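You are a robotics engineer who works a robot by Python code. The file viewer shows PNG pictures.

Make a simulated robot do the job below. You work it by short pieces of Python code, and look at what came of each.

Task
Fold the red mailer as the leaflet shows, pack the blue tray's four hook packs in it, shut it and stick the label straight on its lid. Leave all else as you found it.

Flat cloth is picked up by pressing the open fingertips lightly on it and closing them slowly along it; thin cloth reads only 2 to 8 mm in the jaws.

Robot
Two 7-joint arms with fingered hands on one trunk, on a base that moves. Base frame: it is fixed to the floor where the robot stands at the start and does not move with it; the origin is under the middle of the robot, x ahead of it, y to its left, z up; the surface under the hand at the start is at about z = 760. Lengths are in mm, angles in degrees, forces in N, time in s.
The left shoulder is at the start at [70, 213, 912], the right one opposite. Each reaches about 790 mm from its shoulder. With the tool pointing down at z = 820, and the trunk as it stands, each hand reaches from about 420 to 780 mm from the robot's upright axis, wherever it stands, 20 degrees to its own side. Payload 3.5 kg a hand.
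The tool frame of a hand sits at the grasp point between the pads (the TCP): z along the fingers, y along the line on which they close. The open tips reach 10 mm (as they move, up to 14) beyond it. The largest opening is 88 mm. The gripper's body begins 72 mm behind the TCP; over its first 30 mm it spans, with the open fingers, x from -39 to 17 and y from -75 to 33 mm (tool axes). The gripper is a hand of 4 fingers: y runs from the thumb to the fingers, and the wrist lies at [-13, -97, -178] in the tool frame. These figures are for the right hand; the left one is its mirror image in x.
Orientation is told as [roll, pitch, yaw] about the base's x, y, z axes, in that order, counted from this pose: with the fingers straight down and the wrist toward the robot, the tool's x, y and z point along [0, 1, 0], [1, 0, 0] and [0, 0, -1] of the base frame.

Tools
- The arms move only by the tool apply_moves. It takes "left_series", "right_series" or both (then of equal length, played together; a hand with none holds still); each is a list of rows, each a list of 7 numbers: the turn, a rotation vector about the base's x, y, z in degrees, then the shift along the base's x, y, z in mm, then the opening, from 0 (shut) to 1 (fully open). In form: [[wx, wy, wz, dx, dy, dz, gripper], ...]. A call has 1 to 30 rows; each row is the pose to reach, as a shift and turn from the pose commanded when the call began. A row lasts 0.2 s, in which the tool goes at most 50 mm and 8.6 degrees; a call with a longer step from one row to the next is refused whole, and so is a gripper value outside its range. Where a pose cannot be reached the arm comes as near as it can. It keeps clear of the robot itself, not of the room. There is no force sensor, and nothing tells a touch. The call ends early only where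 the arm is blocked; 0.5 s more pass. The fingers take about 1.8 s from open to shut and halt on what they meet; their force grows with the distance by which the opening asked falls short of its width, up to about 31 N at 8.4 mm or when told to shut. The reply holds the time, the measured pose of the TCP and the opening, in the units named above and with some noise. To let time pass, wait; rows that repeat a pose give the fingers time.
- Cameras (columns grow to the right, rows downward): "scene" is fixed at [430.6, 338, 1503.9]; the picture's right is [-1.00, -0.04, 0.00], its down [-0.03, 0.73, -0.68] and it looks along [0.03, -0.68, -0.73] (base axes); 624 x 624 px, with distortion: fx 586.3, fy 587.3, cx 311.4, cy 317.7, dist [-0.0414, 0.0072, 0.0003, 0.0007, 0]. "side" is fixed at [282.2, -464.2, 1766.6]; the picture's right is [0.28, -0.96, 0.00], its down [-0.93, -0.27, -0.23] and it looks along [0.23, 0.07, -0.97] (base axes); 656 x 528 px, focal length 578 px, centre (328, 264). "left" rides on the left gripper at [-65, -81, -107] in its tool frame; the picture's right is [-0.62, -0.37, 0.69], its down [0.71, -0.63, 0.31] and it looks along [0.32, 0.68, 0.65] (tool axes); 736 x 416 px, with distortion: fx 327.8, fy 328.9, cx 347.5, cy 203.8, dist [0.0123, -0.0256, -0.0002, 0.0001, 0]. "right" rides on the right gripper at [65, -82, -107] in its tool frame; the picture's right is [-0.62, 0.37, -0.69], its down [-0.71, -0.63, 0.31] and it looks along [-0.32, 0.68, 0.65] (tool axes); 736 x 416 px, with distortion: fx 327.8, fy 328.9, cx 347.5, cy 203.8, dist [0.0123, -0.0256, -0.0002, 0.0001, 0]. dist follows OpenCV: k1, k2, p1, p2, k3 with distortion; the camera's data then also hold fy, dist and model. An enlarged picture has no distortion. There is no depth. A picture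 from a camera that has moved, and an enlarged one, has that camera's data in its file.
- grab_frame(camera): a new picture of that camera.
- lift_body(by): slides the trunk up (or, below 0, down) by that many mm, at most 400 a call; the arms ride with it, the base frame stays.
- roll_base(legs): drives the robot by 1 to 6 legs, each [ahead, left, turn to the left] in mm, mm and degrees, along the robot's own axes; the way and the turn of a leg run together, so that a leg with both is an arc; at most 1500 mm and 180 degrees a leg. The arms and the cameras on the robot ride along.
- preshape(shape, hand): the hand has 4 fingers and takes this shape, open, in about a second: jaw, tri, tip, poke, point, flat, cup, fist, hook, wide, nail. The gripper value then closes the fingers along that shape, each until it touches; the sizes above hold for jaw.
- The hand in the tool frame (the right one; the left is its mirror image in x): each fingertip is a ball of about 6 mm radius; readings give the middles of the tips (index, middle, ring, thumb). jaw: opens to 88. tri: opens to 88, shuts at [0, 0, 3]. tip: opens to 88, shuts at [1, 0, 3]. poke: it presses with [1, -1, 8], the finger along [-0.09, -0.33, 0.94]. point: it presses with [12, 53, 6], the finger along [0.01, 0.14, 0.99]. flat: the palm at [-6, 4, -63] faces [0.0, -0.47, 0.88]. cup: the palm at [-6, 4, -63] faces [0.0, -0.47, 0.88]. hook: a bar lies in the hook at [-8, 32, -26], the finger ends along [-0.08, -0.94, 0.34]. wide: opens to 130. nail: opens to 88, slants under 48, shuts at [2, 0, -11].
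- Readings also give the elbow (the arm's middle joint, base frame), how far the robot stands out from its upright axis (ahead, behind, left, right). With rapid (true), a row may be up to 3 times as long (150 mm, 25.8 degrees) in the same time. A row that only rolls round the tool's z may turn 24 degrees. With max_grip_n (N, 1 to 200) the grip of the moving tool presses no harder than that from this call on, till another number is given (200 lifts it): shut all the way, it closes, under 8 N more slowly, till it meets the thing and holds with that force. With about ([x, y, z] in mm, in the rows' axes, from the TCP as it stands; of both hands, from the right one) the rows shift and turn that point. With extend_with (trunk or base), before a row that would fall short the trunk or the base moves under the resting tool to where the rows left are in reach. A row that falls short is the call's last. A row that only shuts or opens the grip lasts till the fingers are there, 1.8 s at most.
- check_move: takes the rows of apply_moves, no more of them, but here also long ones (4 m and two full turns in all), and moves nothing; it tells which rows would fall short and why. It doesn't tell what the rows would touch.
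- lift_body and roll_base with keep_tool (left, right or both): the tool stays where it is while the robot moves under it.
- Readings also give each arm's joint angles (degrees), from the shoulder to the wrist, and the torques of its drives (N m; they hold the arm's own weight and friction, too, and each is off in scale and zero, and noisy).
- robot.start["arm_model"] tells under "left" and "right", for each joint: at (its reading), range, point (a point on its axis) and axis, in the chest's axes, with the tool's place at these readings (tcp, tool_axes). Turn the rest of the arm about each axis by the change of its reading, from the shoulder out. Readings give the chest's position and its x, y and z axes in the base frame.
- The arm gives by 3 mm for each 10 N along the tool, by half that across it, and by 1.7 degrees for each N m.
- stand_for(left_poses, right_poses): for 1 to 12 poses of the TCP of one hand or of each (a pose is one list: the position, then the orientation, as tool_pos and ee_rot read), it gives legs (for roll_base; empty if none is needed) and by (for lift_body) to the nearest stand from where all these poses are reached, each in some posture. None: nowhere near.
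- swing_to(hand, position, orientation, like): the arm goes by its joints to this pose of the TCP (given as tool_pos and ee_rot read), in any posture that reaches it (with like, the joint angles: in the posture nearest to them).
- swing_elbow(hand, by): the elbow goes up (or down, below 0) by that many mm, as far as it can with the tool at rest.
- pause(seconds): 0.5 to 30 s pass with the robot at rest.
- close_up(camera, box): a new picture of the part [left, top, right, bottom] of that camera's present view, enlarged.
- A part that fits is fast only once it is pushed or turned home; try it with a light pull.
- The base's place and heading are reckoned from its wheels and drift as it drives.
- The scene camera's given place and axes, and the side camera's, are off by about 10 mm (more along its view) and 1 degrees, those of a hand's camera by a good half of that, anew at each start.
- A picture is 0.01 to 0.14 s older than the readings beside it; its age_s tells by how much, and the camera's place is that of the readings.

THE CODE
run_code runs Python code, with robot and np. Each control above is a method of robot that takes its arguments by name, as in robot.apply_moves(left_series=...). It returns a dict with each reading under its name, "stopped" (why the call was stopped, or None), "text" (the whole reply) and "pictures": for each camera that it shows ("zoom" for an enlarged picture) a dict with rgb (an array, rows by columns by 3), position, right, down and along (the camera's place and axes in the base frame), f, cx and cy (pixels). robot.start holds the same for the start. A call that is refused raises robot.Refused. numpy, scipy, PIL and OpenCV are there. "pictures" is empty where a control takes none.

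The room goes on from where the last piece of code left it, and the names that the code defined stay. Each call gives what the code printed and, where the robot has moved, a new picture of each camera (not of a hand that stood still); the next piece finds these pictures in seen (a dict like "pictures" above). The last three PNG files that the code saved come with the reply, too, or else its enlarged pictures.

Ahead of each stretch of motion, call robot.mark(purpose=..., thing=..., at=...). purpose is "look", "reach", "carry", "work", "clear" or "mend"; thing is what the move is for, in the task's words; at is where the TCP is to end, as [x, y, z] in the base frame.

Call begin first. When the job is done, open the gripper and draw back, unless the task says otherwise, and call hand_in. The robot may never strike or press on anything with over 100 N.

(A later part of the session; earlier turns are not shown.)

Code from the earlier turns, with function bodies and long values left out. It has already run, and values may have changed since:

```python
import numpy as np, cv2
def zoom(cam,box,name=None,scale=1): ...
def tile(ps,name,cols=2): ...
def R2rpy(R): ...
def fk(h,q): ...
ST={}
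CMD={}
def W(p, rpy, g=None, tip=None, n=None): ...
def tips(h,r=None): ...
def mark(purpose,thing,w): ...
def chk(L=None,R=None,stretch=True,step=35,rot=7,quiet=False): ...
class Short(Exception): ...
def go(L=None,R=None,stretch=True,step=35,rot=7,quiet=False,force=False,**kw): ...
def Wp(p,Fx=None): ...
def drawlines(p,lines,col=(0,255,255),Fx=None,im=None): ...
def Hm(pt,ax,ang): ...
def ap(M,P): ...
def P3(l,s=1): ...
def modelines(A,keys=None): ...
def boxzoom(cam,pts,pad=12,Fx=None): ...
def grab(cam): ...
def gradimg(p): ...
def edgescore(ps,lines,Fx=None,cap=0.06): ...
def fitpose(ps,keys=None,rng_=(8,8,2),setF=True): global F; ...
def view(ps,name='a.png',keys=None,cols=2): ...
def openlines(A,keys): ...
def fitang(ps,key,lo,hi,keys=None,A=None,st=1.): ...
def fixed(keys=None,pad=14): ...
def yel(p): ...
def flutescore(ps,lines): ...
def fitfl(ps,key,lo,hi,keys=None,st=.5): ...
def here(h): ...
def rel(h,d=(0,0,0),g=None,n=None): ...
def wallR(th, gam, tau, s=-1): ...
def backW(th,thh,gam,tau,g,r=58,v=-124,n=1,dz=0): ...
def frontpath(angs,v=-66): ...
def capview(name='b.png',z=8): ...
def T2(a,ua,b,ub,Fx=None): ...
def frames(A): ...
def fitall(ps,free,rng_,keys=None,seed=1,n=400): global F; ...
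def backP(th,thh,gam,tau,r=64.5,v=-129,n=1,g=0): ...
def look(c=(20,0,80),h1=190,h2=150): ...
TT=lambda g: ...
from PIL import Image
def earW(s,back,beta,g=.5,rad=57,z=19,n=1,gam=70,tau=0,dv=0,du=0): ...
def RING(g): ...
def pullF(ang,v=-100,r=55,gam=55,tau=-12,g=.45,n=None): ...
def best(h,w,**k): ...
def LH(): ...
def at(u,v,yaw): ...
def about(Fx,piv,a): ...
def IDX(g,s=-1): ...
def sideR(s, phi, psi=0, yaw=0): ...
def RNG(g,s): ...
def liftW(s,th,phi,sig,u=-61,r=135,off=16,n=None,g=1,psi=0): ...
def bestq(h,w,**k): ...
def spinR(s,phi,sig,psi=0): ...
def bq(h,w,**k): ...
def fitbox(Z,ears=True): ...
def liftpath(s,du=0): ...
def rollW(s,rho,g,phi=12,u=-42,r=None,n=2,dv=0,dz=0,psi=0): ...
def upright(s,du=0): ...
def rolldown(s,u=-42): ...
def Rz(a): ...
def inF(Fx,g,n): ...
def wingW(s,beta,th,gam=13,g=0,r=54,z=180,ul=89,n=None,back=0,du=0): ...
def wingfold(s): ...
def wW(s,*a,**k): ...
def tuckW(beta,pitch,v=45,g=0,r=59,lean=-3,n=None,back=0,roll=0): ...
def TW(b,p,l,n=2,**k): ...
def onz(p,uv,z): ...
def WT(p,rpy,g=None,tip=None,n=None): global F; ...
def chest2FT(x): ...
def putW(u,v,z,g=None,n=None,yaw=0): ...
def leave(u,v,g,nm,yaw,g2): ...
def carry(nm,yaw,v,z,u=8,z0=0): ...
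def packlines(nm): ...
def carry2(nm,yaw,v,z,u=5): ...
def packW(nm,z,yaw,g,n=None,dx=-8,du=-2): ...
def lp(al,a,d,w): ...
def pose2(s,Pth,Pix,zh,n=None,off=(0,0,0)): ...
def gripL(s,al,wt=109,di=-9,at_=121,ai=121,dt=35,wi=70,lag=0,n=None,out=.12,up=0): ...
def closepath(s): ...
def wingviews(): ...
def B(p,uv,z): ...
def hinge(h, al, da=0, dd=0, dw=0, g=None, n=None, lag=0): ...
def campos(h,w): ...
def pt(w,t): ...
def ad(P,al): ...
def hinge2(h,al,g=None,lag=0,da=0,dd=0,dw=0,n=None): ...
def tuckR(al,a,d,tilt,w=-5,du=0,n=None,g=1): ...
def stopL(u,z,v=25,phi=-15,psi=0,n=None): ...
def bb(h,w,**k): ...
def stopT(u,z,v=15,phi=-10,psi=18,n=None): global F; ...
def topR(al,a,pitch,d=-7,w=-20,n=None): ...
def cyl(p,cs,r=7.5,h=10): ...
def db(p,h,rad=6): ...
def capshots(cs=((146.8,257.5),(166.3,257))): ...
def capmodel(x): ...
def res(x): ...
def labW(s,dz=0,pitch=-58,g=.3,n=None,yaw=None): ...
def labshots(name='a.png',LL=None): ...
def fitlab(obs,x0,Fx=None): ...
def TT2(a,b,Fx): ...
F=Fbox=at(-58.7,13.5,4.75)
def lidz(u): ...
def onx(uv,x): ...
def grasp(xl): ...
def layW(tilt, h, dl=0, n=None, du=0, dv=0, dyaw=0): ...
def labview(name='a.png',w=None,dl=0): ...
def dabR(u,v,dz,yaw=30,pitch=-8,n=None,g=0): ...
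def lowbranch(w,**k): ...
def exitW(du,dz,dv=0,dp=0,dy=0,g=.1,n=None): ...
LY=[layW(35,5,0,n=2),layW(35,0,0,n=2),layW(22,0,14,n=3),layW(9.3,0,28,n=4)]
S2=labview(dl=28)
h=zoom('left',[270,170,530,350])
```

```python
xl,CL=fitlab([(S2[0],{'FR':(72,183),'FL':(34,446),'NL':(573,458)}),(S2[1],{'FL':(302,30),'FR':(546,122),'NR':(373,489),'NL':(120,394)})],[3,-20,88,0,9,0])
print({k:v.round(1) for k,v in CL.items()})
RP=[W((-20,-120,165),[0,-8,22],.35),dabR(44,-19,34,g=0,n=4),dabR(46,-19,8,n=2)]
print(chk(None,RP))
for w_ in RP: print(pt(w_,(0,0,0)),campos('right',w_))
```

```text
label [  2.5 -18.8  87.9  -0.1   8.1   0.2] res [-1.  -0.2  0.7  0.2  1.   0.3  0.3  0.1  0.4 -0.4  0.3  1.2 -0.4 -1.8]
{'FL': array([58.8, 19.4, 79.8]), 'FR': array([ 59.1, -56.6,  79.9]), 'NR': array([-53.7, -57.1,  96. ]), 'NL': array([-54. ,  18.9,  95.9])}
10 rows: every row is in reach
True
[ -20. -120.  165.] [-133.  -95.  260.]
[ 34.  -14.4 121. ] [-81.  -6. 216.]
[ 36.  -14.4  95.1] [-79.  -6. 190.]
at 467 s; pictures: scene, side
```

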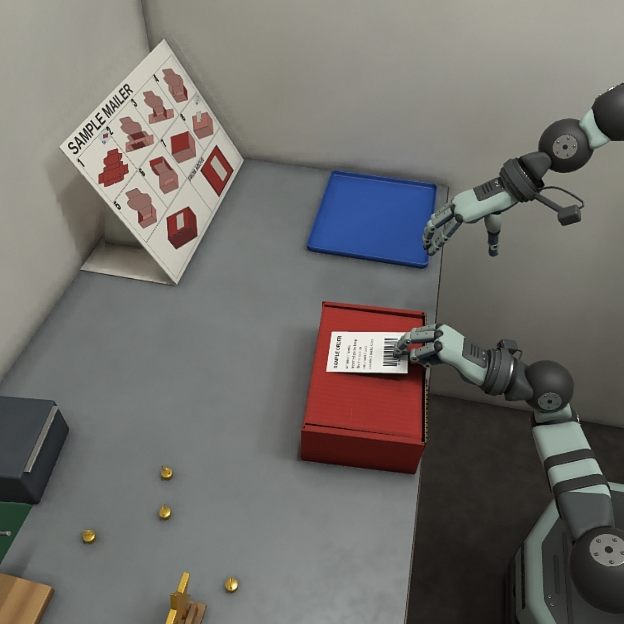

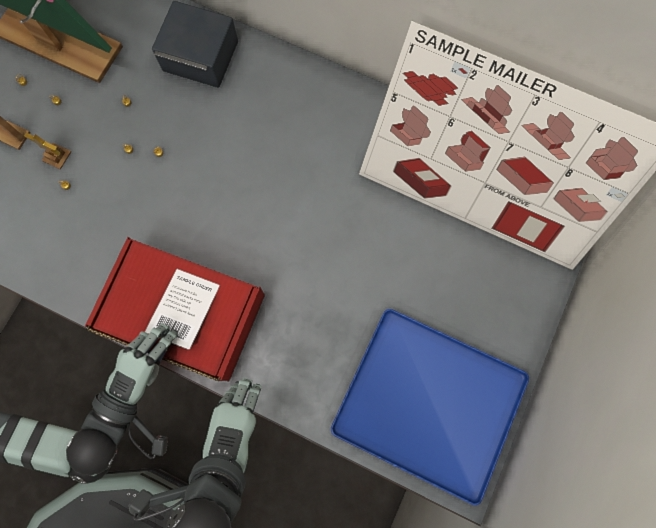

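```python
def pinR(u,v,z,n=None,yaw=30,pitch=-8): return W((u,v,z),[0,pitch,yaw],0,tip=(0,-7,3),n=n)
RP=[W((-15,-120,165),[0,-8,22],.35),pinR(44,-20,122,n=4),pinR(46.5,-20,94,n=2)]
mark('work','label',pinR(46.5,-20,85))
go(None,RP,max_grip_n=9)
print(ST['right_fingertips']); print(tips('right').round(1))
ZR=[boxzoom(c,np.vstack([tips('right'),[CL['FL'],CL['FR']]]),pad=8) for c in ('scene','side')]
d=zoom('right',[250,170,470,330]); d['cam']='right'
LLn=[[CL[k] for k in ('FL','FR','NR','NL','FL')]]
tile([db(dict(p,rgb=drawlines(p,LLn)),'right') for p in ZR+[d]],'a.png')
```

```text
left F [-44.4 -16.1  96.8] [  2.1 -60.2  -8.4] w 3.6 tri q [66.8, 10.5, 83.4, 94.9, -84.1, 58.0, -167.3]
right F [ 52.6 -16.5 100.4] [ 0.1 -8.  29.9] w 0.1 jaw q [112.8, 1.6, 53.8, 44.1, 30.8, -25.7, -57.1]
t 469.3 stopped None
err {'right': ([0.4, 0.2, 2.5], 0.1)}
[[4.3, 1.3, 3.9], [-9.0, 4.3, 3.5], [-23.0, 2.4, 1.2], [-0.7, -5.7, 1.7]]
[[ 52.  -11.9  96.7]
 [ 61.2 -22.   97.5]
 [ 66.2 -35.2  99.5]
 [ 48.2 -19.8  97.9]]
at 469 s; pictures: scene, right, side, a.png
```

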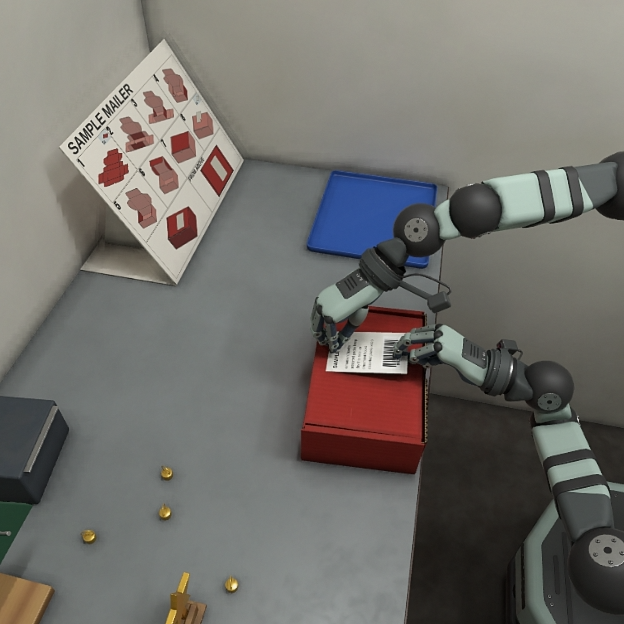

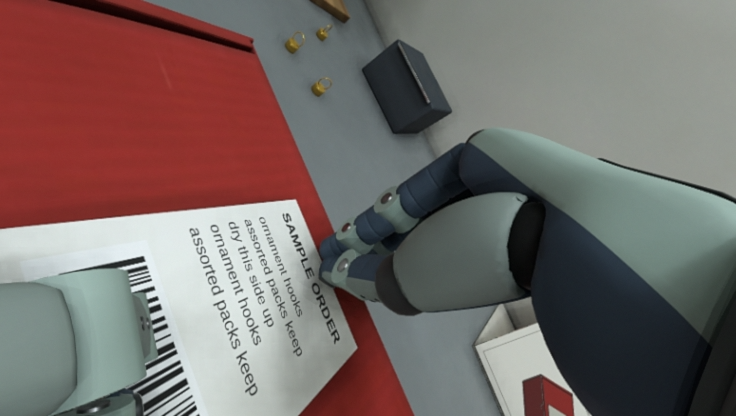

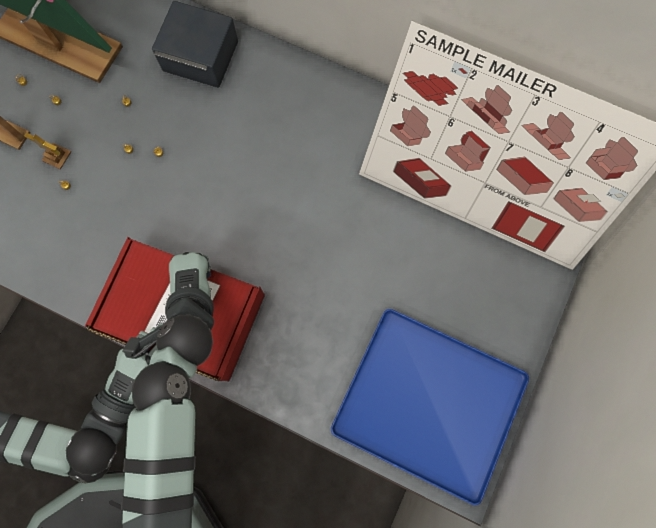

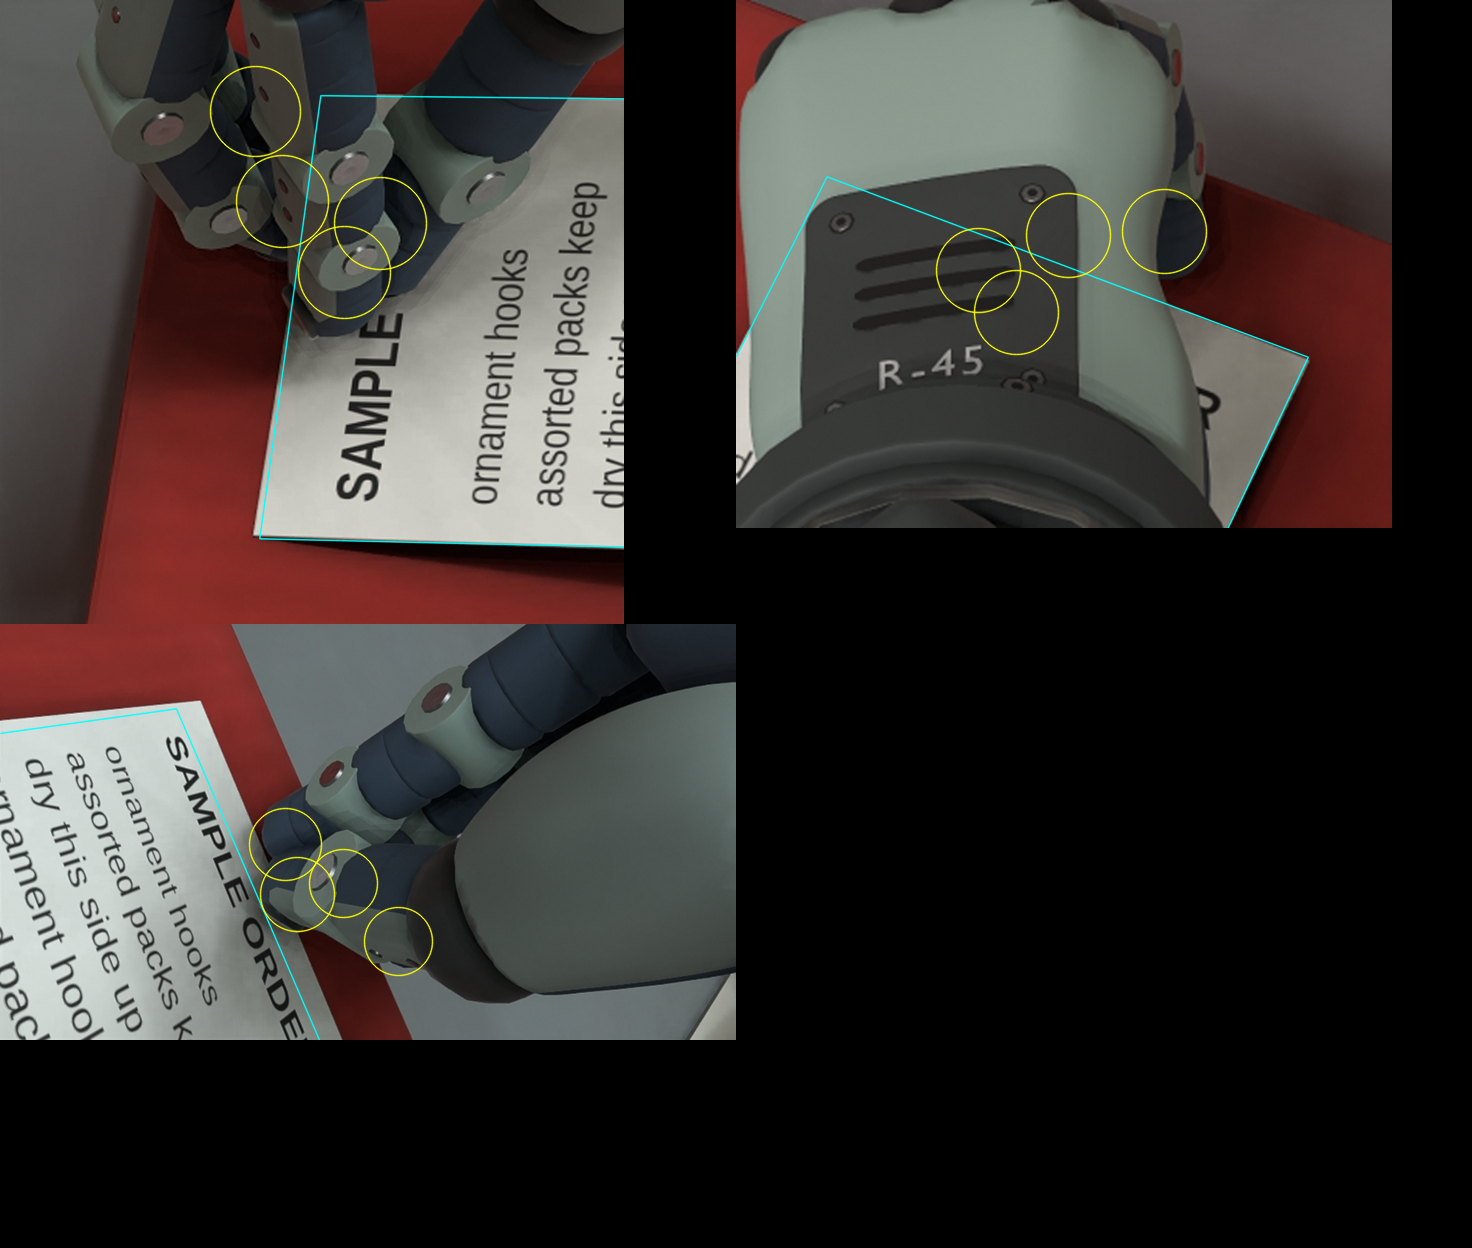

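```python
mark('work','label',rel('right',(-2.5,0,-9)))
go(None,[rel('right',(-2.5,0,-4),n=1),rel('right',(-2.5,0,-9),n=2)],quiet=True)
print(tips('right').round(1), ST['right_joint torques'])
d=zoom('right',[250,170,470,330]); a=boxzoom('scene',np.vstack([tips('right'),[CL[k] for k in CL]]),pad=8)
tile([db(dict(a,rgb=drawlines(a,LLn)),'right'),d['rgb']],'a.png')
w=dict(p=CMD['left'][0],R=CMD['left'][1],g=0,n=None,tip=None)
OUT=[dict(w,g=.09,n=2),exitW(-22,1,dp=3,dy=-7,g=.11,n=3),exitW(-38,22,25,dp=14,dy=-18,g=.2,n=2)]
print(chk(OUT,None))
```

```text
[[ 51.1 -11.6  90.3]
 [ 56.7 -25.2  91. ]
 [ 63.8 -36.3  93.2]
 [ 48.  -19.1  91.8]] [14.41, 1.07, 1.84, -2.35, -0.21, -0.11, -0.17]
7 rows: every row is in reach
True
at 472 s; pictures: scene, right, side, a.png
```

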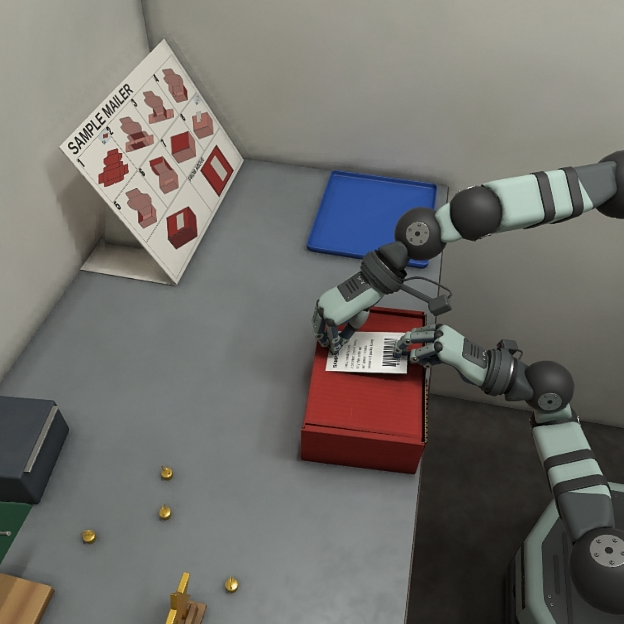

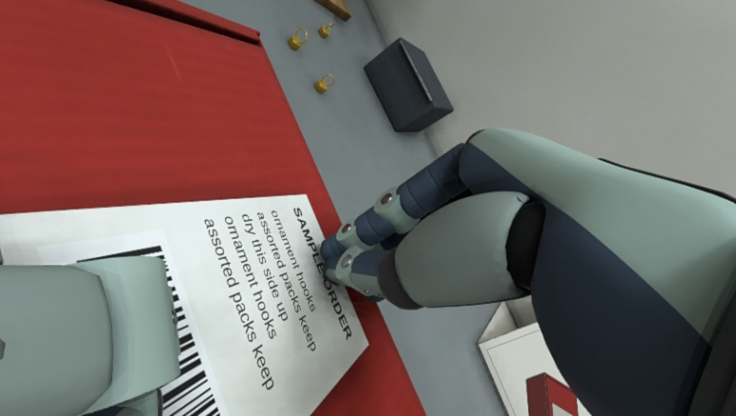

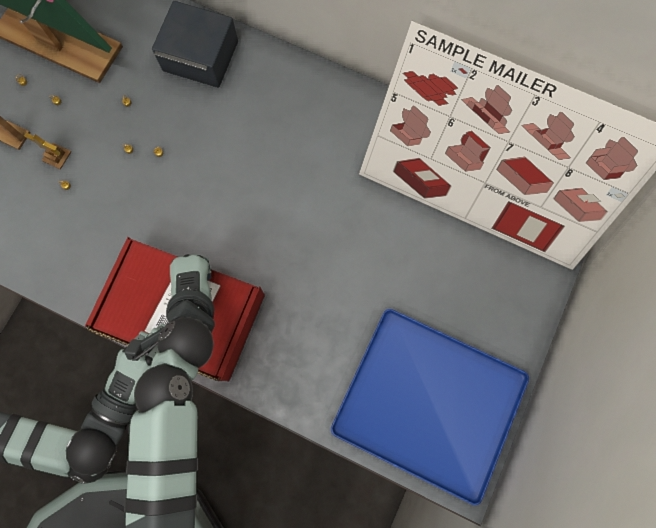

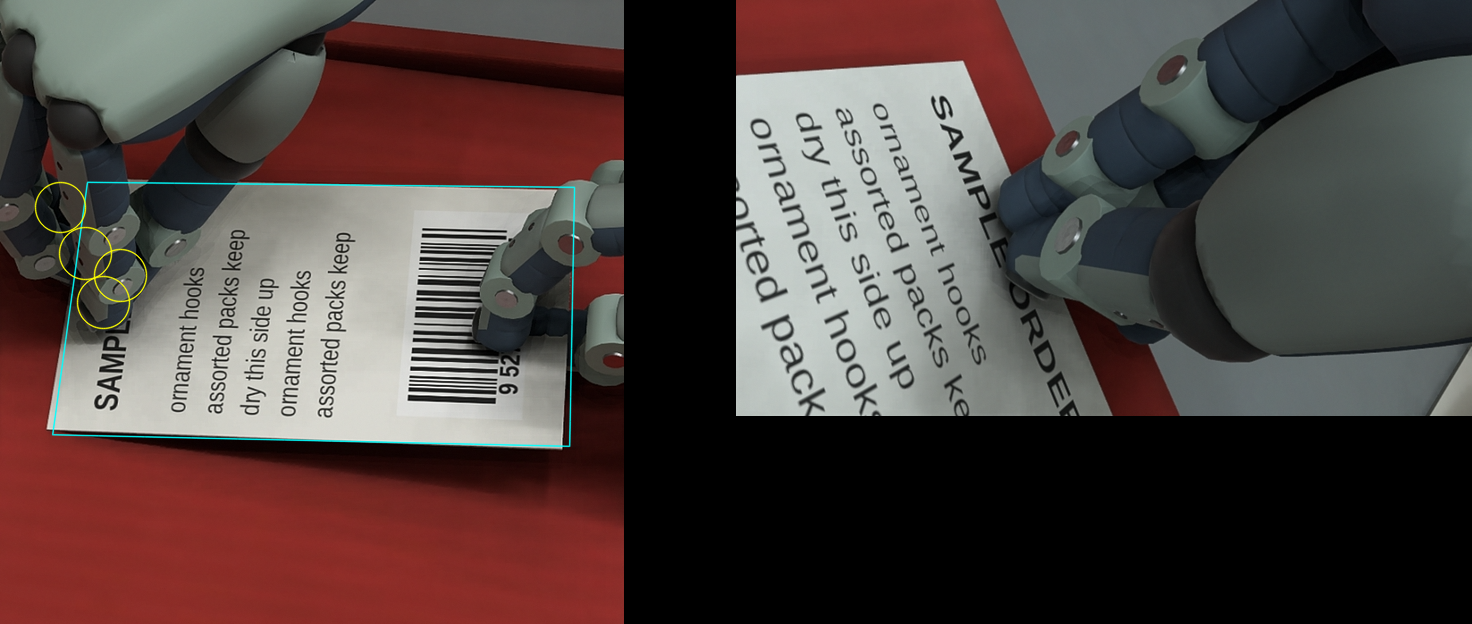

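```python
mark('clear','label',OUT[-1])
go(OUT,[rel('right',(0,0,-.8),n=2),rel('right',(0,0,-1.3),n=3)],stretch=False,max_grip_n=9)
print(tips('right').round(1))
a=boxzoom('scene',[(u,v,78) for u in (-70,70) for v in (-60,20)],pad=6); d=robot.grab_frame(camera='right')['pictures']['right']
TGT=[[(u,v,lidz(u)+.4) for u,v in ((57,18),(57,-58),(-57,-58),(-57,18),(57,18))]]
tile([drawlines(a,TGT),d['rgb']],'a.png')
```

```text
left F [-80.9   8.6 118. ] [ -0.7 -46.3 -24. ] w 18.6 tri q [57.3, 32.0, 120.0, 119.8, 1.5, 62.7, -117.0]
right F [ 50.3 -16.6  93.4] [-0.1 -8.5 29.7] w 0.1 jaw q [112.2, 2.5, 53.9, 45.9, 30.0, -23.9, -57.0]
t 475.5 stopped None
err {'left': ([0.8, 1.2, -0.4], 0.4), 'right': ([0.6, 0.1, 5.8], 0.6)}
[[ 50.  -10.6  90. ]
 [ 57.2 -23.1  90. ]
 [ 63.9 -35.3  92.6]
 [ 48.6 -18.5  89.8]]
at 476 s; pictures: scene, left, side, a.png
```

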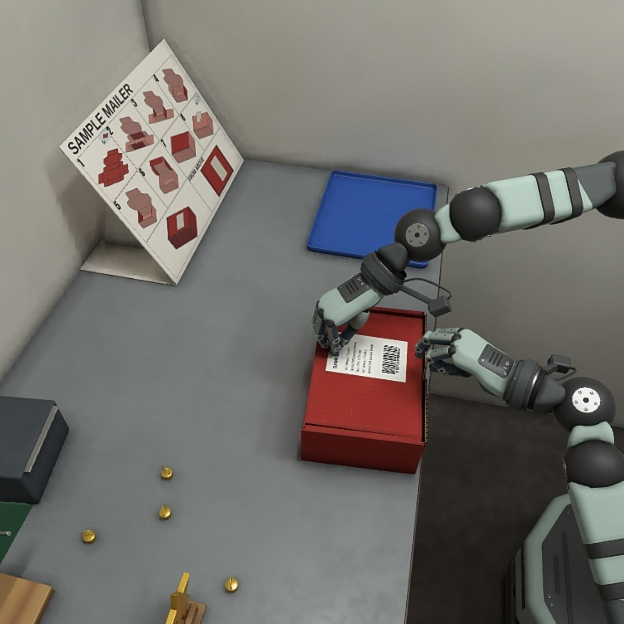

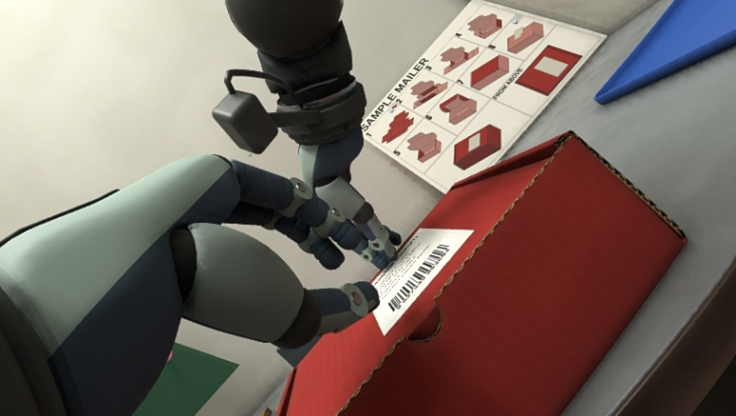

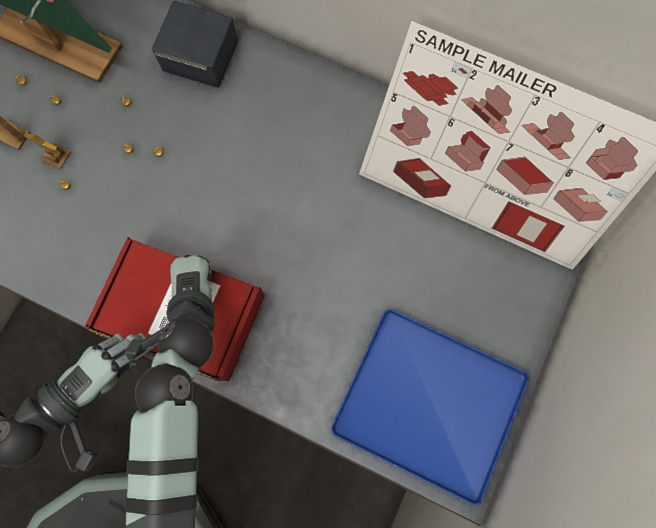

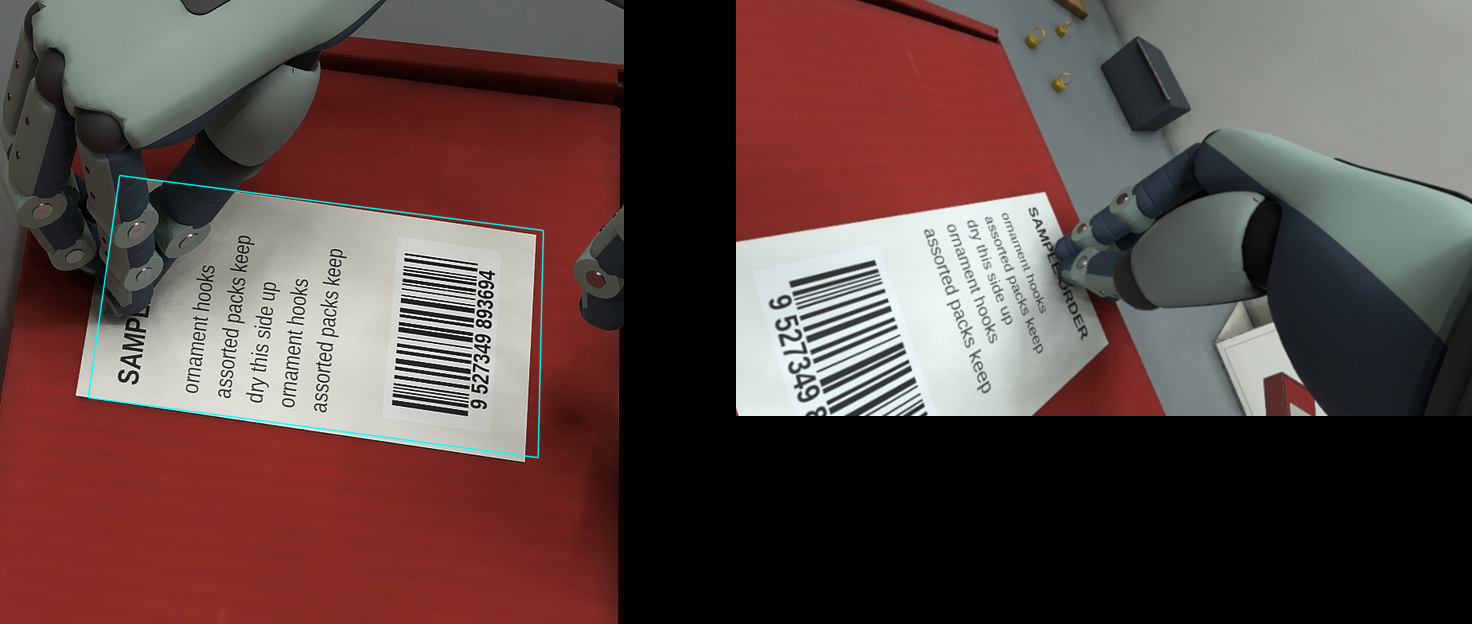

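```python
LX=[W((-90,110,165),[0,-30,-28],.6),W((-70,215,190),[0,-15,-25],1)]
def dab(u,v,prev):
    z=lidz(u+4)+4.7; pu,pv=prev
    return [pinR(pu,pv,lidz(pu)+17,n=1),pinR(u,v,lidz(u)+17,n=max(1,int(np.ceil(np.hypot(u-pu,v-pv)/42)))),pinR(u,v,z+4,n=1),pinR(u,v,z,n=1),pinR(u,v,z,n=2)]
spots=[(42,-44),(42,0),(-1,-21),(-42,0),(-42,-44)]
RD=[]; prev=(44,-20)
for s_ in spots: RD+=dab(*s_,prev); prev=s_
print(chk(LX,RD,stretch=False))
mark('clear','label',LX[-1])
go(LX,None,quiet=True,max_grip_n=200)
prev=(44,-20)
for s_ in spots:
    D=dab(*s_,prev); prev=s_
    mark('work','label',D[-1])
    go(None,D,quiet=True,max_grip_n=9)
    print(s_,tips('right')[[0,1,3]].round(1).tolist(),'give',round(ST['right_tool_pos'][2]-CMD['right'][0][2],1))
a=boxzoom('scene',[(u,v,78) for u in (-70,70) for v in (-60,20)],pad=6)
tile([drawlines(a,TGT)],'a.png',cols=1)
```

```text
34 rows: every row is in reach
True
(42, -44) [[48.3, -34.6, 88.9], [56.3, -46.7, 88.4], [46.9, -43.2, 88.9]] give 4.7
(42, 0) [[49.0, 8.8, 88.4], [57.1, -3.3, 87.9], [47.6, 0.2, 88.4]] give 4.2
(-1, -21) [[6.4, -12.1, 87.7], [14.4, -24.3, 87.2], [6.2, -20.8, 88.8]] give 4.9
(-42, 0) [[-37.3, 11.7, 84.8], [-29.3, -0.4, 84.3], [-39.4, 3.2, 84.8]] give 3.3
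(-42, -44) [[-36.0, -34.8, 86.7], [-27.9, -46.8, 86.2], [-38.0, -43.3, 86.7]] give 5.2
at 490 s; pictures: scene, right, left, side, a.png
```

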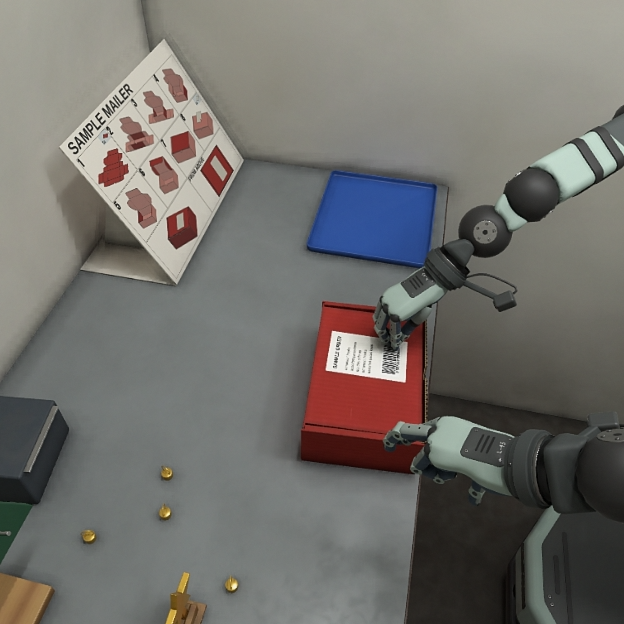

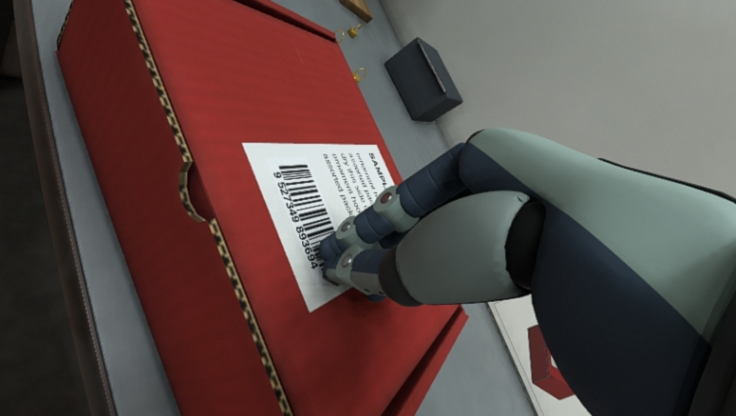

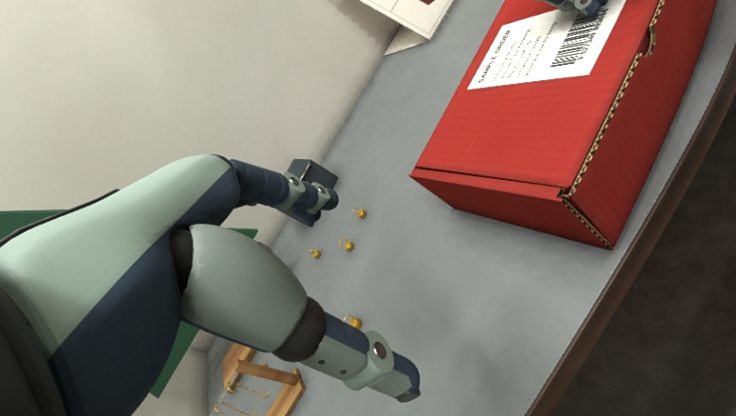

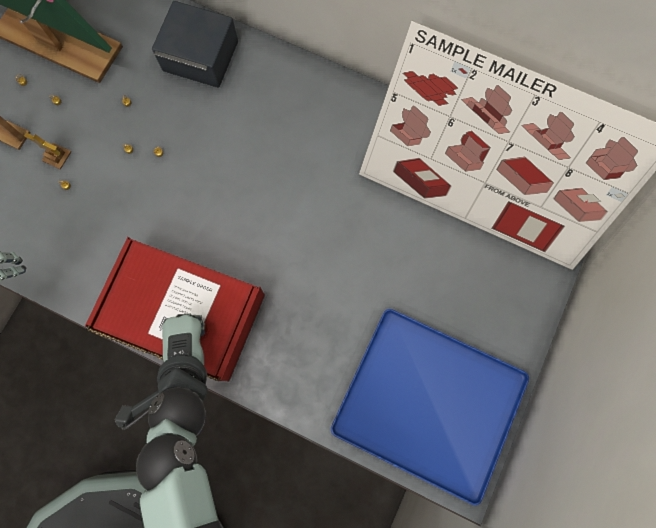

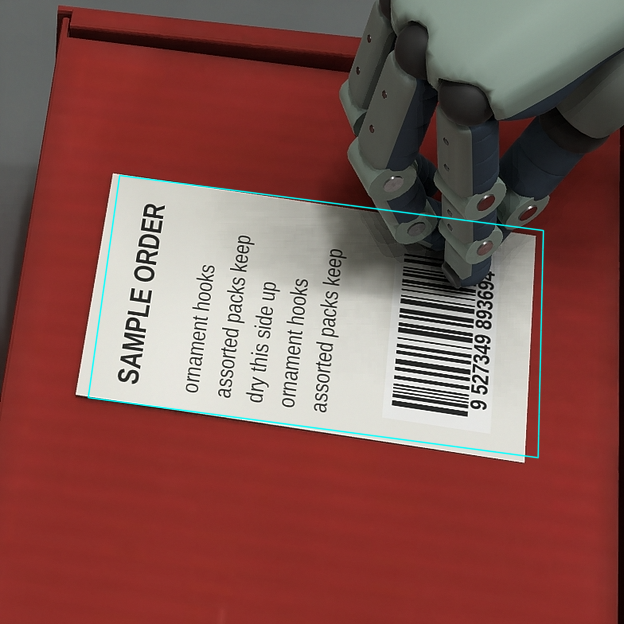

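```python
def force(h='right'):
    q=np.array(ST[h+'_joint angles']); P,RR,pts,axs=fk(h,q); J=np.cross(axs,P-pts)/1000
    return np.array(ST[h+'_joint torques']),J
t1,J1=force(); print(t1,J1[:,2].round(2))
a0=a
D=[pinR(-30,-40,lidz(-26)+5.0,n=3)]
mark('work','label',D[-1])
go(None,D)
print(tips('right')[[0,1,3]].round(1).tolist()); t2,J2=force(); print(t2)
a=boxzoom('scene',[(u,v,78) for u in (-70,70) for v in (-60,20)],pad=6)
tile([drawlines(a0,TGT),drawlines(a,TGT)],'a.png')
```

```text
[12.85 -1.48  2.69 -3.12 -0.15 -0.06 -0.23] [ 0.55  0.09  0.35 -0.21 -0.14  0.07  0.01]
left F [-72.1 215.8 191.6] [  0.1 -15.  -25.1] w 87.1 tri q [105.5, 54.2, 111.2, 101.3, 75.2, 8.9, -62.9]
right F [-25.6 -36.5  87.6] [-0.  -8.3 29.8] w 0.1 jaw q [119.3, 19.5, 59.9, 79.8, 34.2, -7.4, -53.8]
t 491.3 stopped None
err {'right': ([-1.2, 0.2, 2.0], 0.4)}
[[-25.9, -30.5, 84.2], [-17.8, -42.6, 83.7], [-27.9, -39.0, 84.2]]
[12.96 -1.28  2.76 -3.05 -0.61  0.12 -0.17]
at 492 s; pictures: scene, right, side, a.png
```

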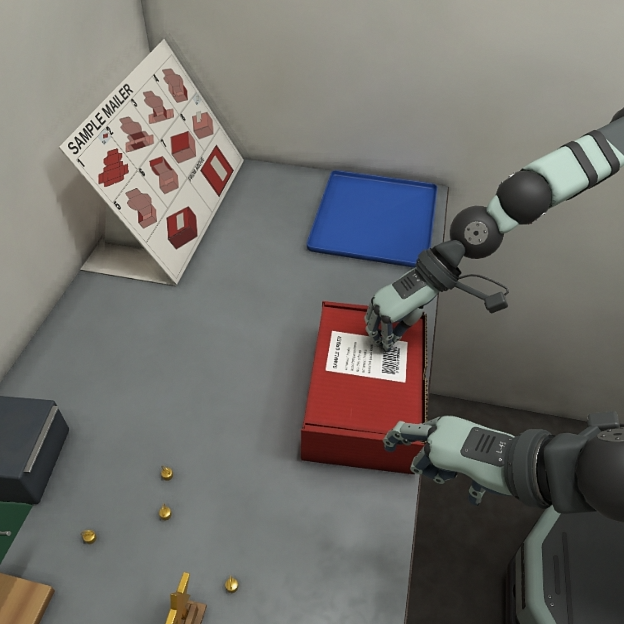

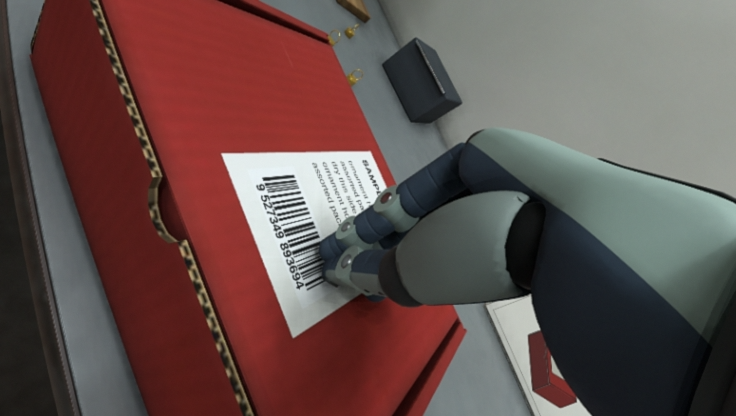

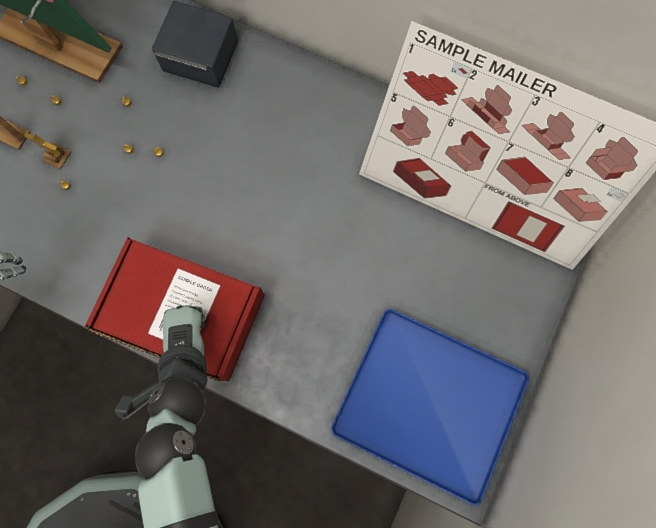

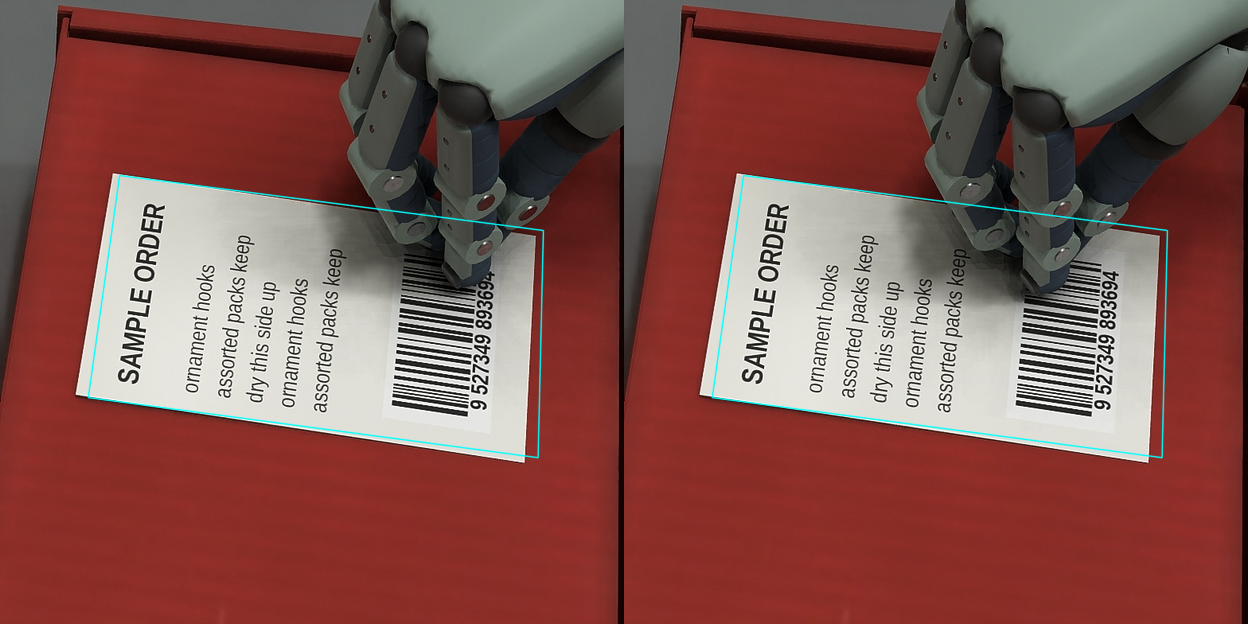

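```python
D=[pinR(-2,-22,lidz(2)+5.0,n=3)]
mark('work','label',D[-1])
go(None,D,quiet=True); t3,J3=force(); print('stroke',t3,round(ST['right_tool_pos'][2]-CMD['right'][0][2],1))
go(None,[pinR(-2,-22,lidz(2)+1.0,n=2),pinR(-2,-22,lidz(2)+1.0,n=4)],quiet=True); t4,J4=force(); print('firm',t4,round(ST['right_tool_pos'][2]-CMD['right'][0][2],1))
U=[pinR(-2,-22,lidz(2)+22,n=2)]
mark('clear','label',U[-1])
go(None,U,quiet=True); t5,J5=force(); print('free',t5,round(ST['right_tool_pos'][2]-CMD['right'][0][2],1))
for nm,t in (('stroke',t3),('firm',t4)): print(nm,np.linalg.lstsq(J5[:5],(t-t5)[:5],rcond=None)[0].round(1))
a=boxzoom('scene',[(u,v,78) for u in (-70,70) for v in (-60,20)],pad=6)
tile([drawlines(a0,TGT),drawlines(a,TGT)],'a.png')
```

```text
stroke [13.33 -0.29  2.34 -3.28 -0.59  0.23 -0.21] 4.0
firm [10.53 -1.76  1.79 -1.84  0.13 -0.18 -0.26] 7.7
free [16.7   0.38  3.68 -4.24 -1.09  0.2  -0.12] -1.5
stroke [ 2.2  1.2 -5.9]
firm [  1.4   2.9 -10.5]
at 497 s; pictures: scene, right, side, a.png
```

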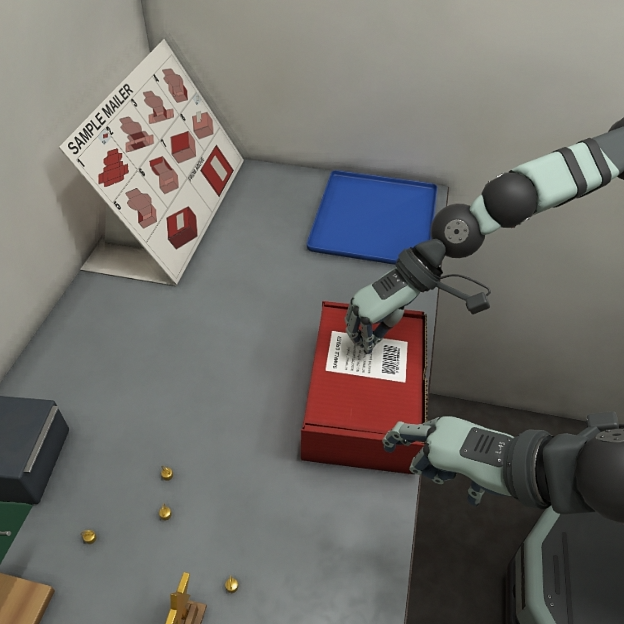

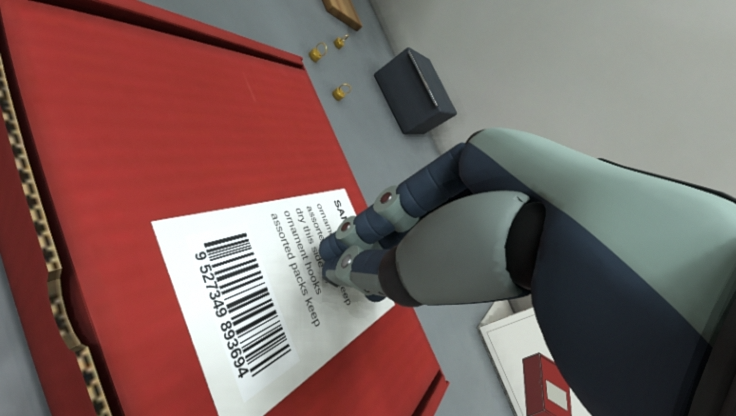

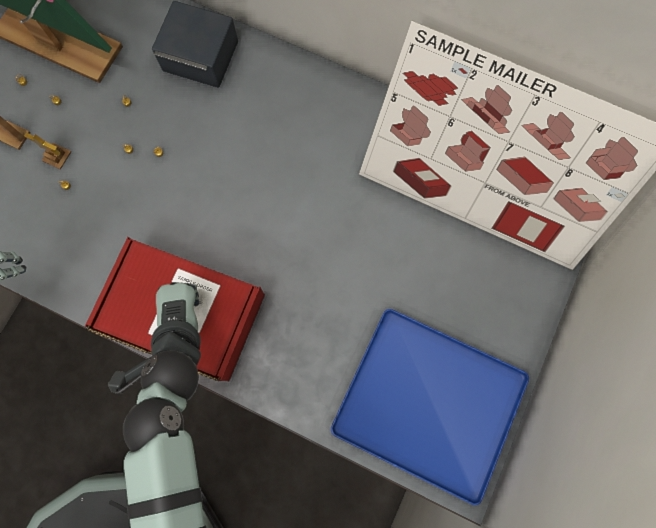

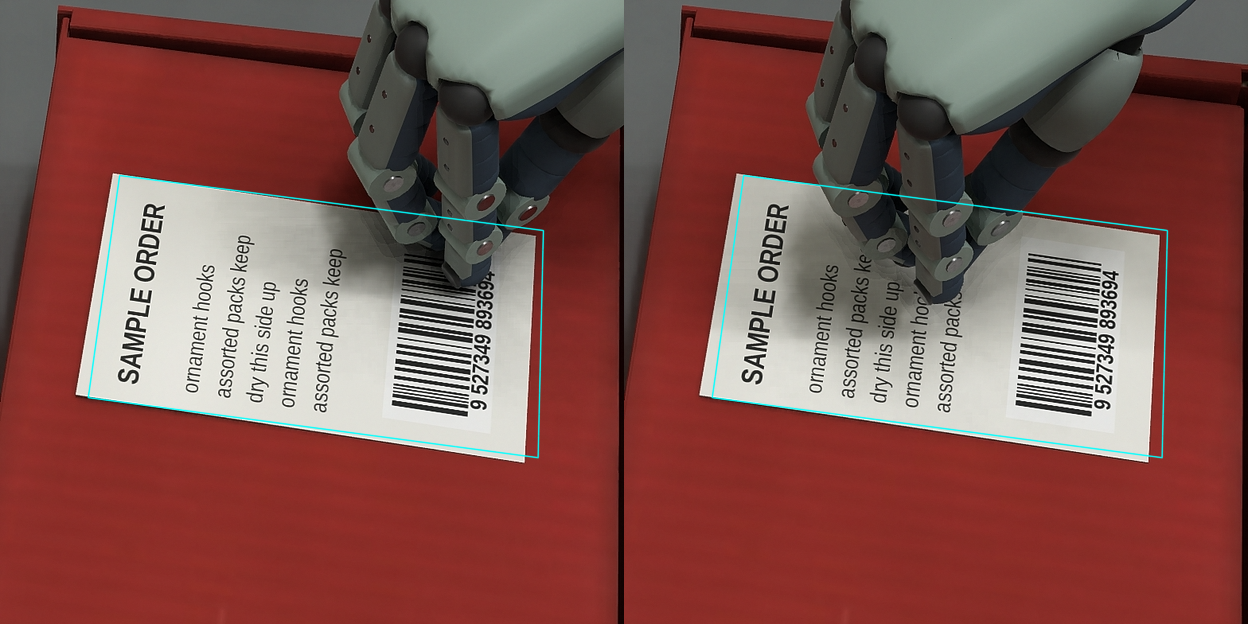

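```python
D=[pinR(-2,-22,lidz(2)+6,n=1),pinR(-2,-22,lidz(2)-6,n=3),pinR(-2,-22,lidz(2)-6,n=4)]
mark('work','label',D[-1])
go(None,D,quiet=True); t6,J6=force(); print('firm',np.linalg.lstsq(J5[:5],(t6-t5)[:5],rcond=None)[0].round(1),round(ST['right_tool_pos'][2]-CMD['right'][0][2],1))
U=[pinR(-2,-22,lidz(2)+24,n=2),W((-25,-80,150),[0,-8,26],.45),W((-85,-215,195),[0,-10,18],1)]
mark('clear','red mailer',U[-1])
go(None,U,max_grip_n=200)
A2=boxzoom('scene',[(u,v,z) for u in(-85,85) for v in (-122,122) for z in (0,82)],pad=4); B2=boxzoom('side',[(u,v,z) for u in(-85,85) for v in (-122,122) for z in (0,82)],pad=4)
Image.fromarray(A2['rgb']).resize((1248,1248),Image.LANCZOS).save('a.png'); Image.fromarray(B2['rgb']).resize((1312,1056),Image.LANCZOS).save('b.png')
```

```text
firm [  4.7   5.1 -21.2] 14.5
left F [-71.6 215.3 190.5] [  0.1 -15.  -25.1] w 87.1 tri q [105.5, 54.3, 111.3, 101.3, 75.2, 8.9, -62.9]
right F [ -85.  -217.   196.9] [  0.  -10.3  17.9] w 34.0 jaw q [139.8, 45.1, 57.0, 92.9, 47.8, -13.1, -57.1]
t 501.8 stopped None
err {'right': ([-0.0, -2.0, 1.9], 0.3)}
at 503 s; pictures: scene, right, side, a.png, b.png
```

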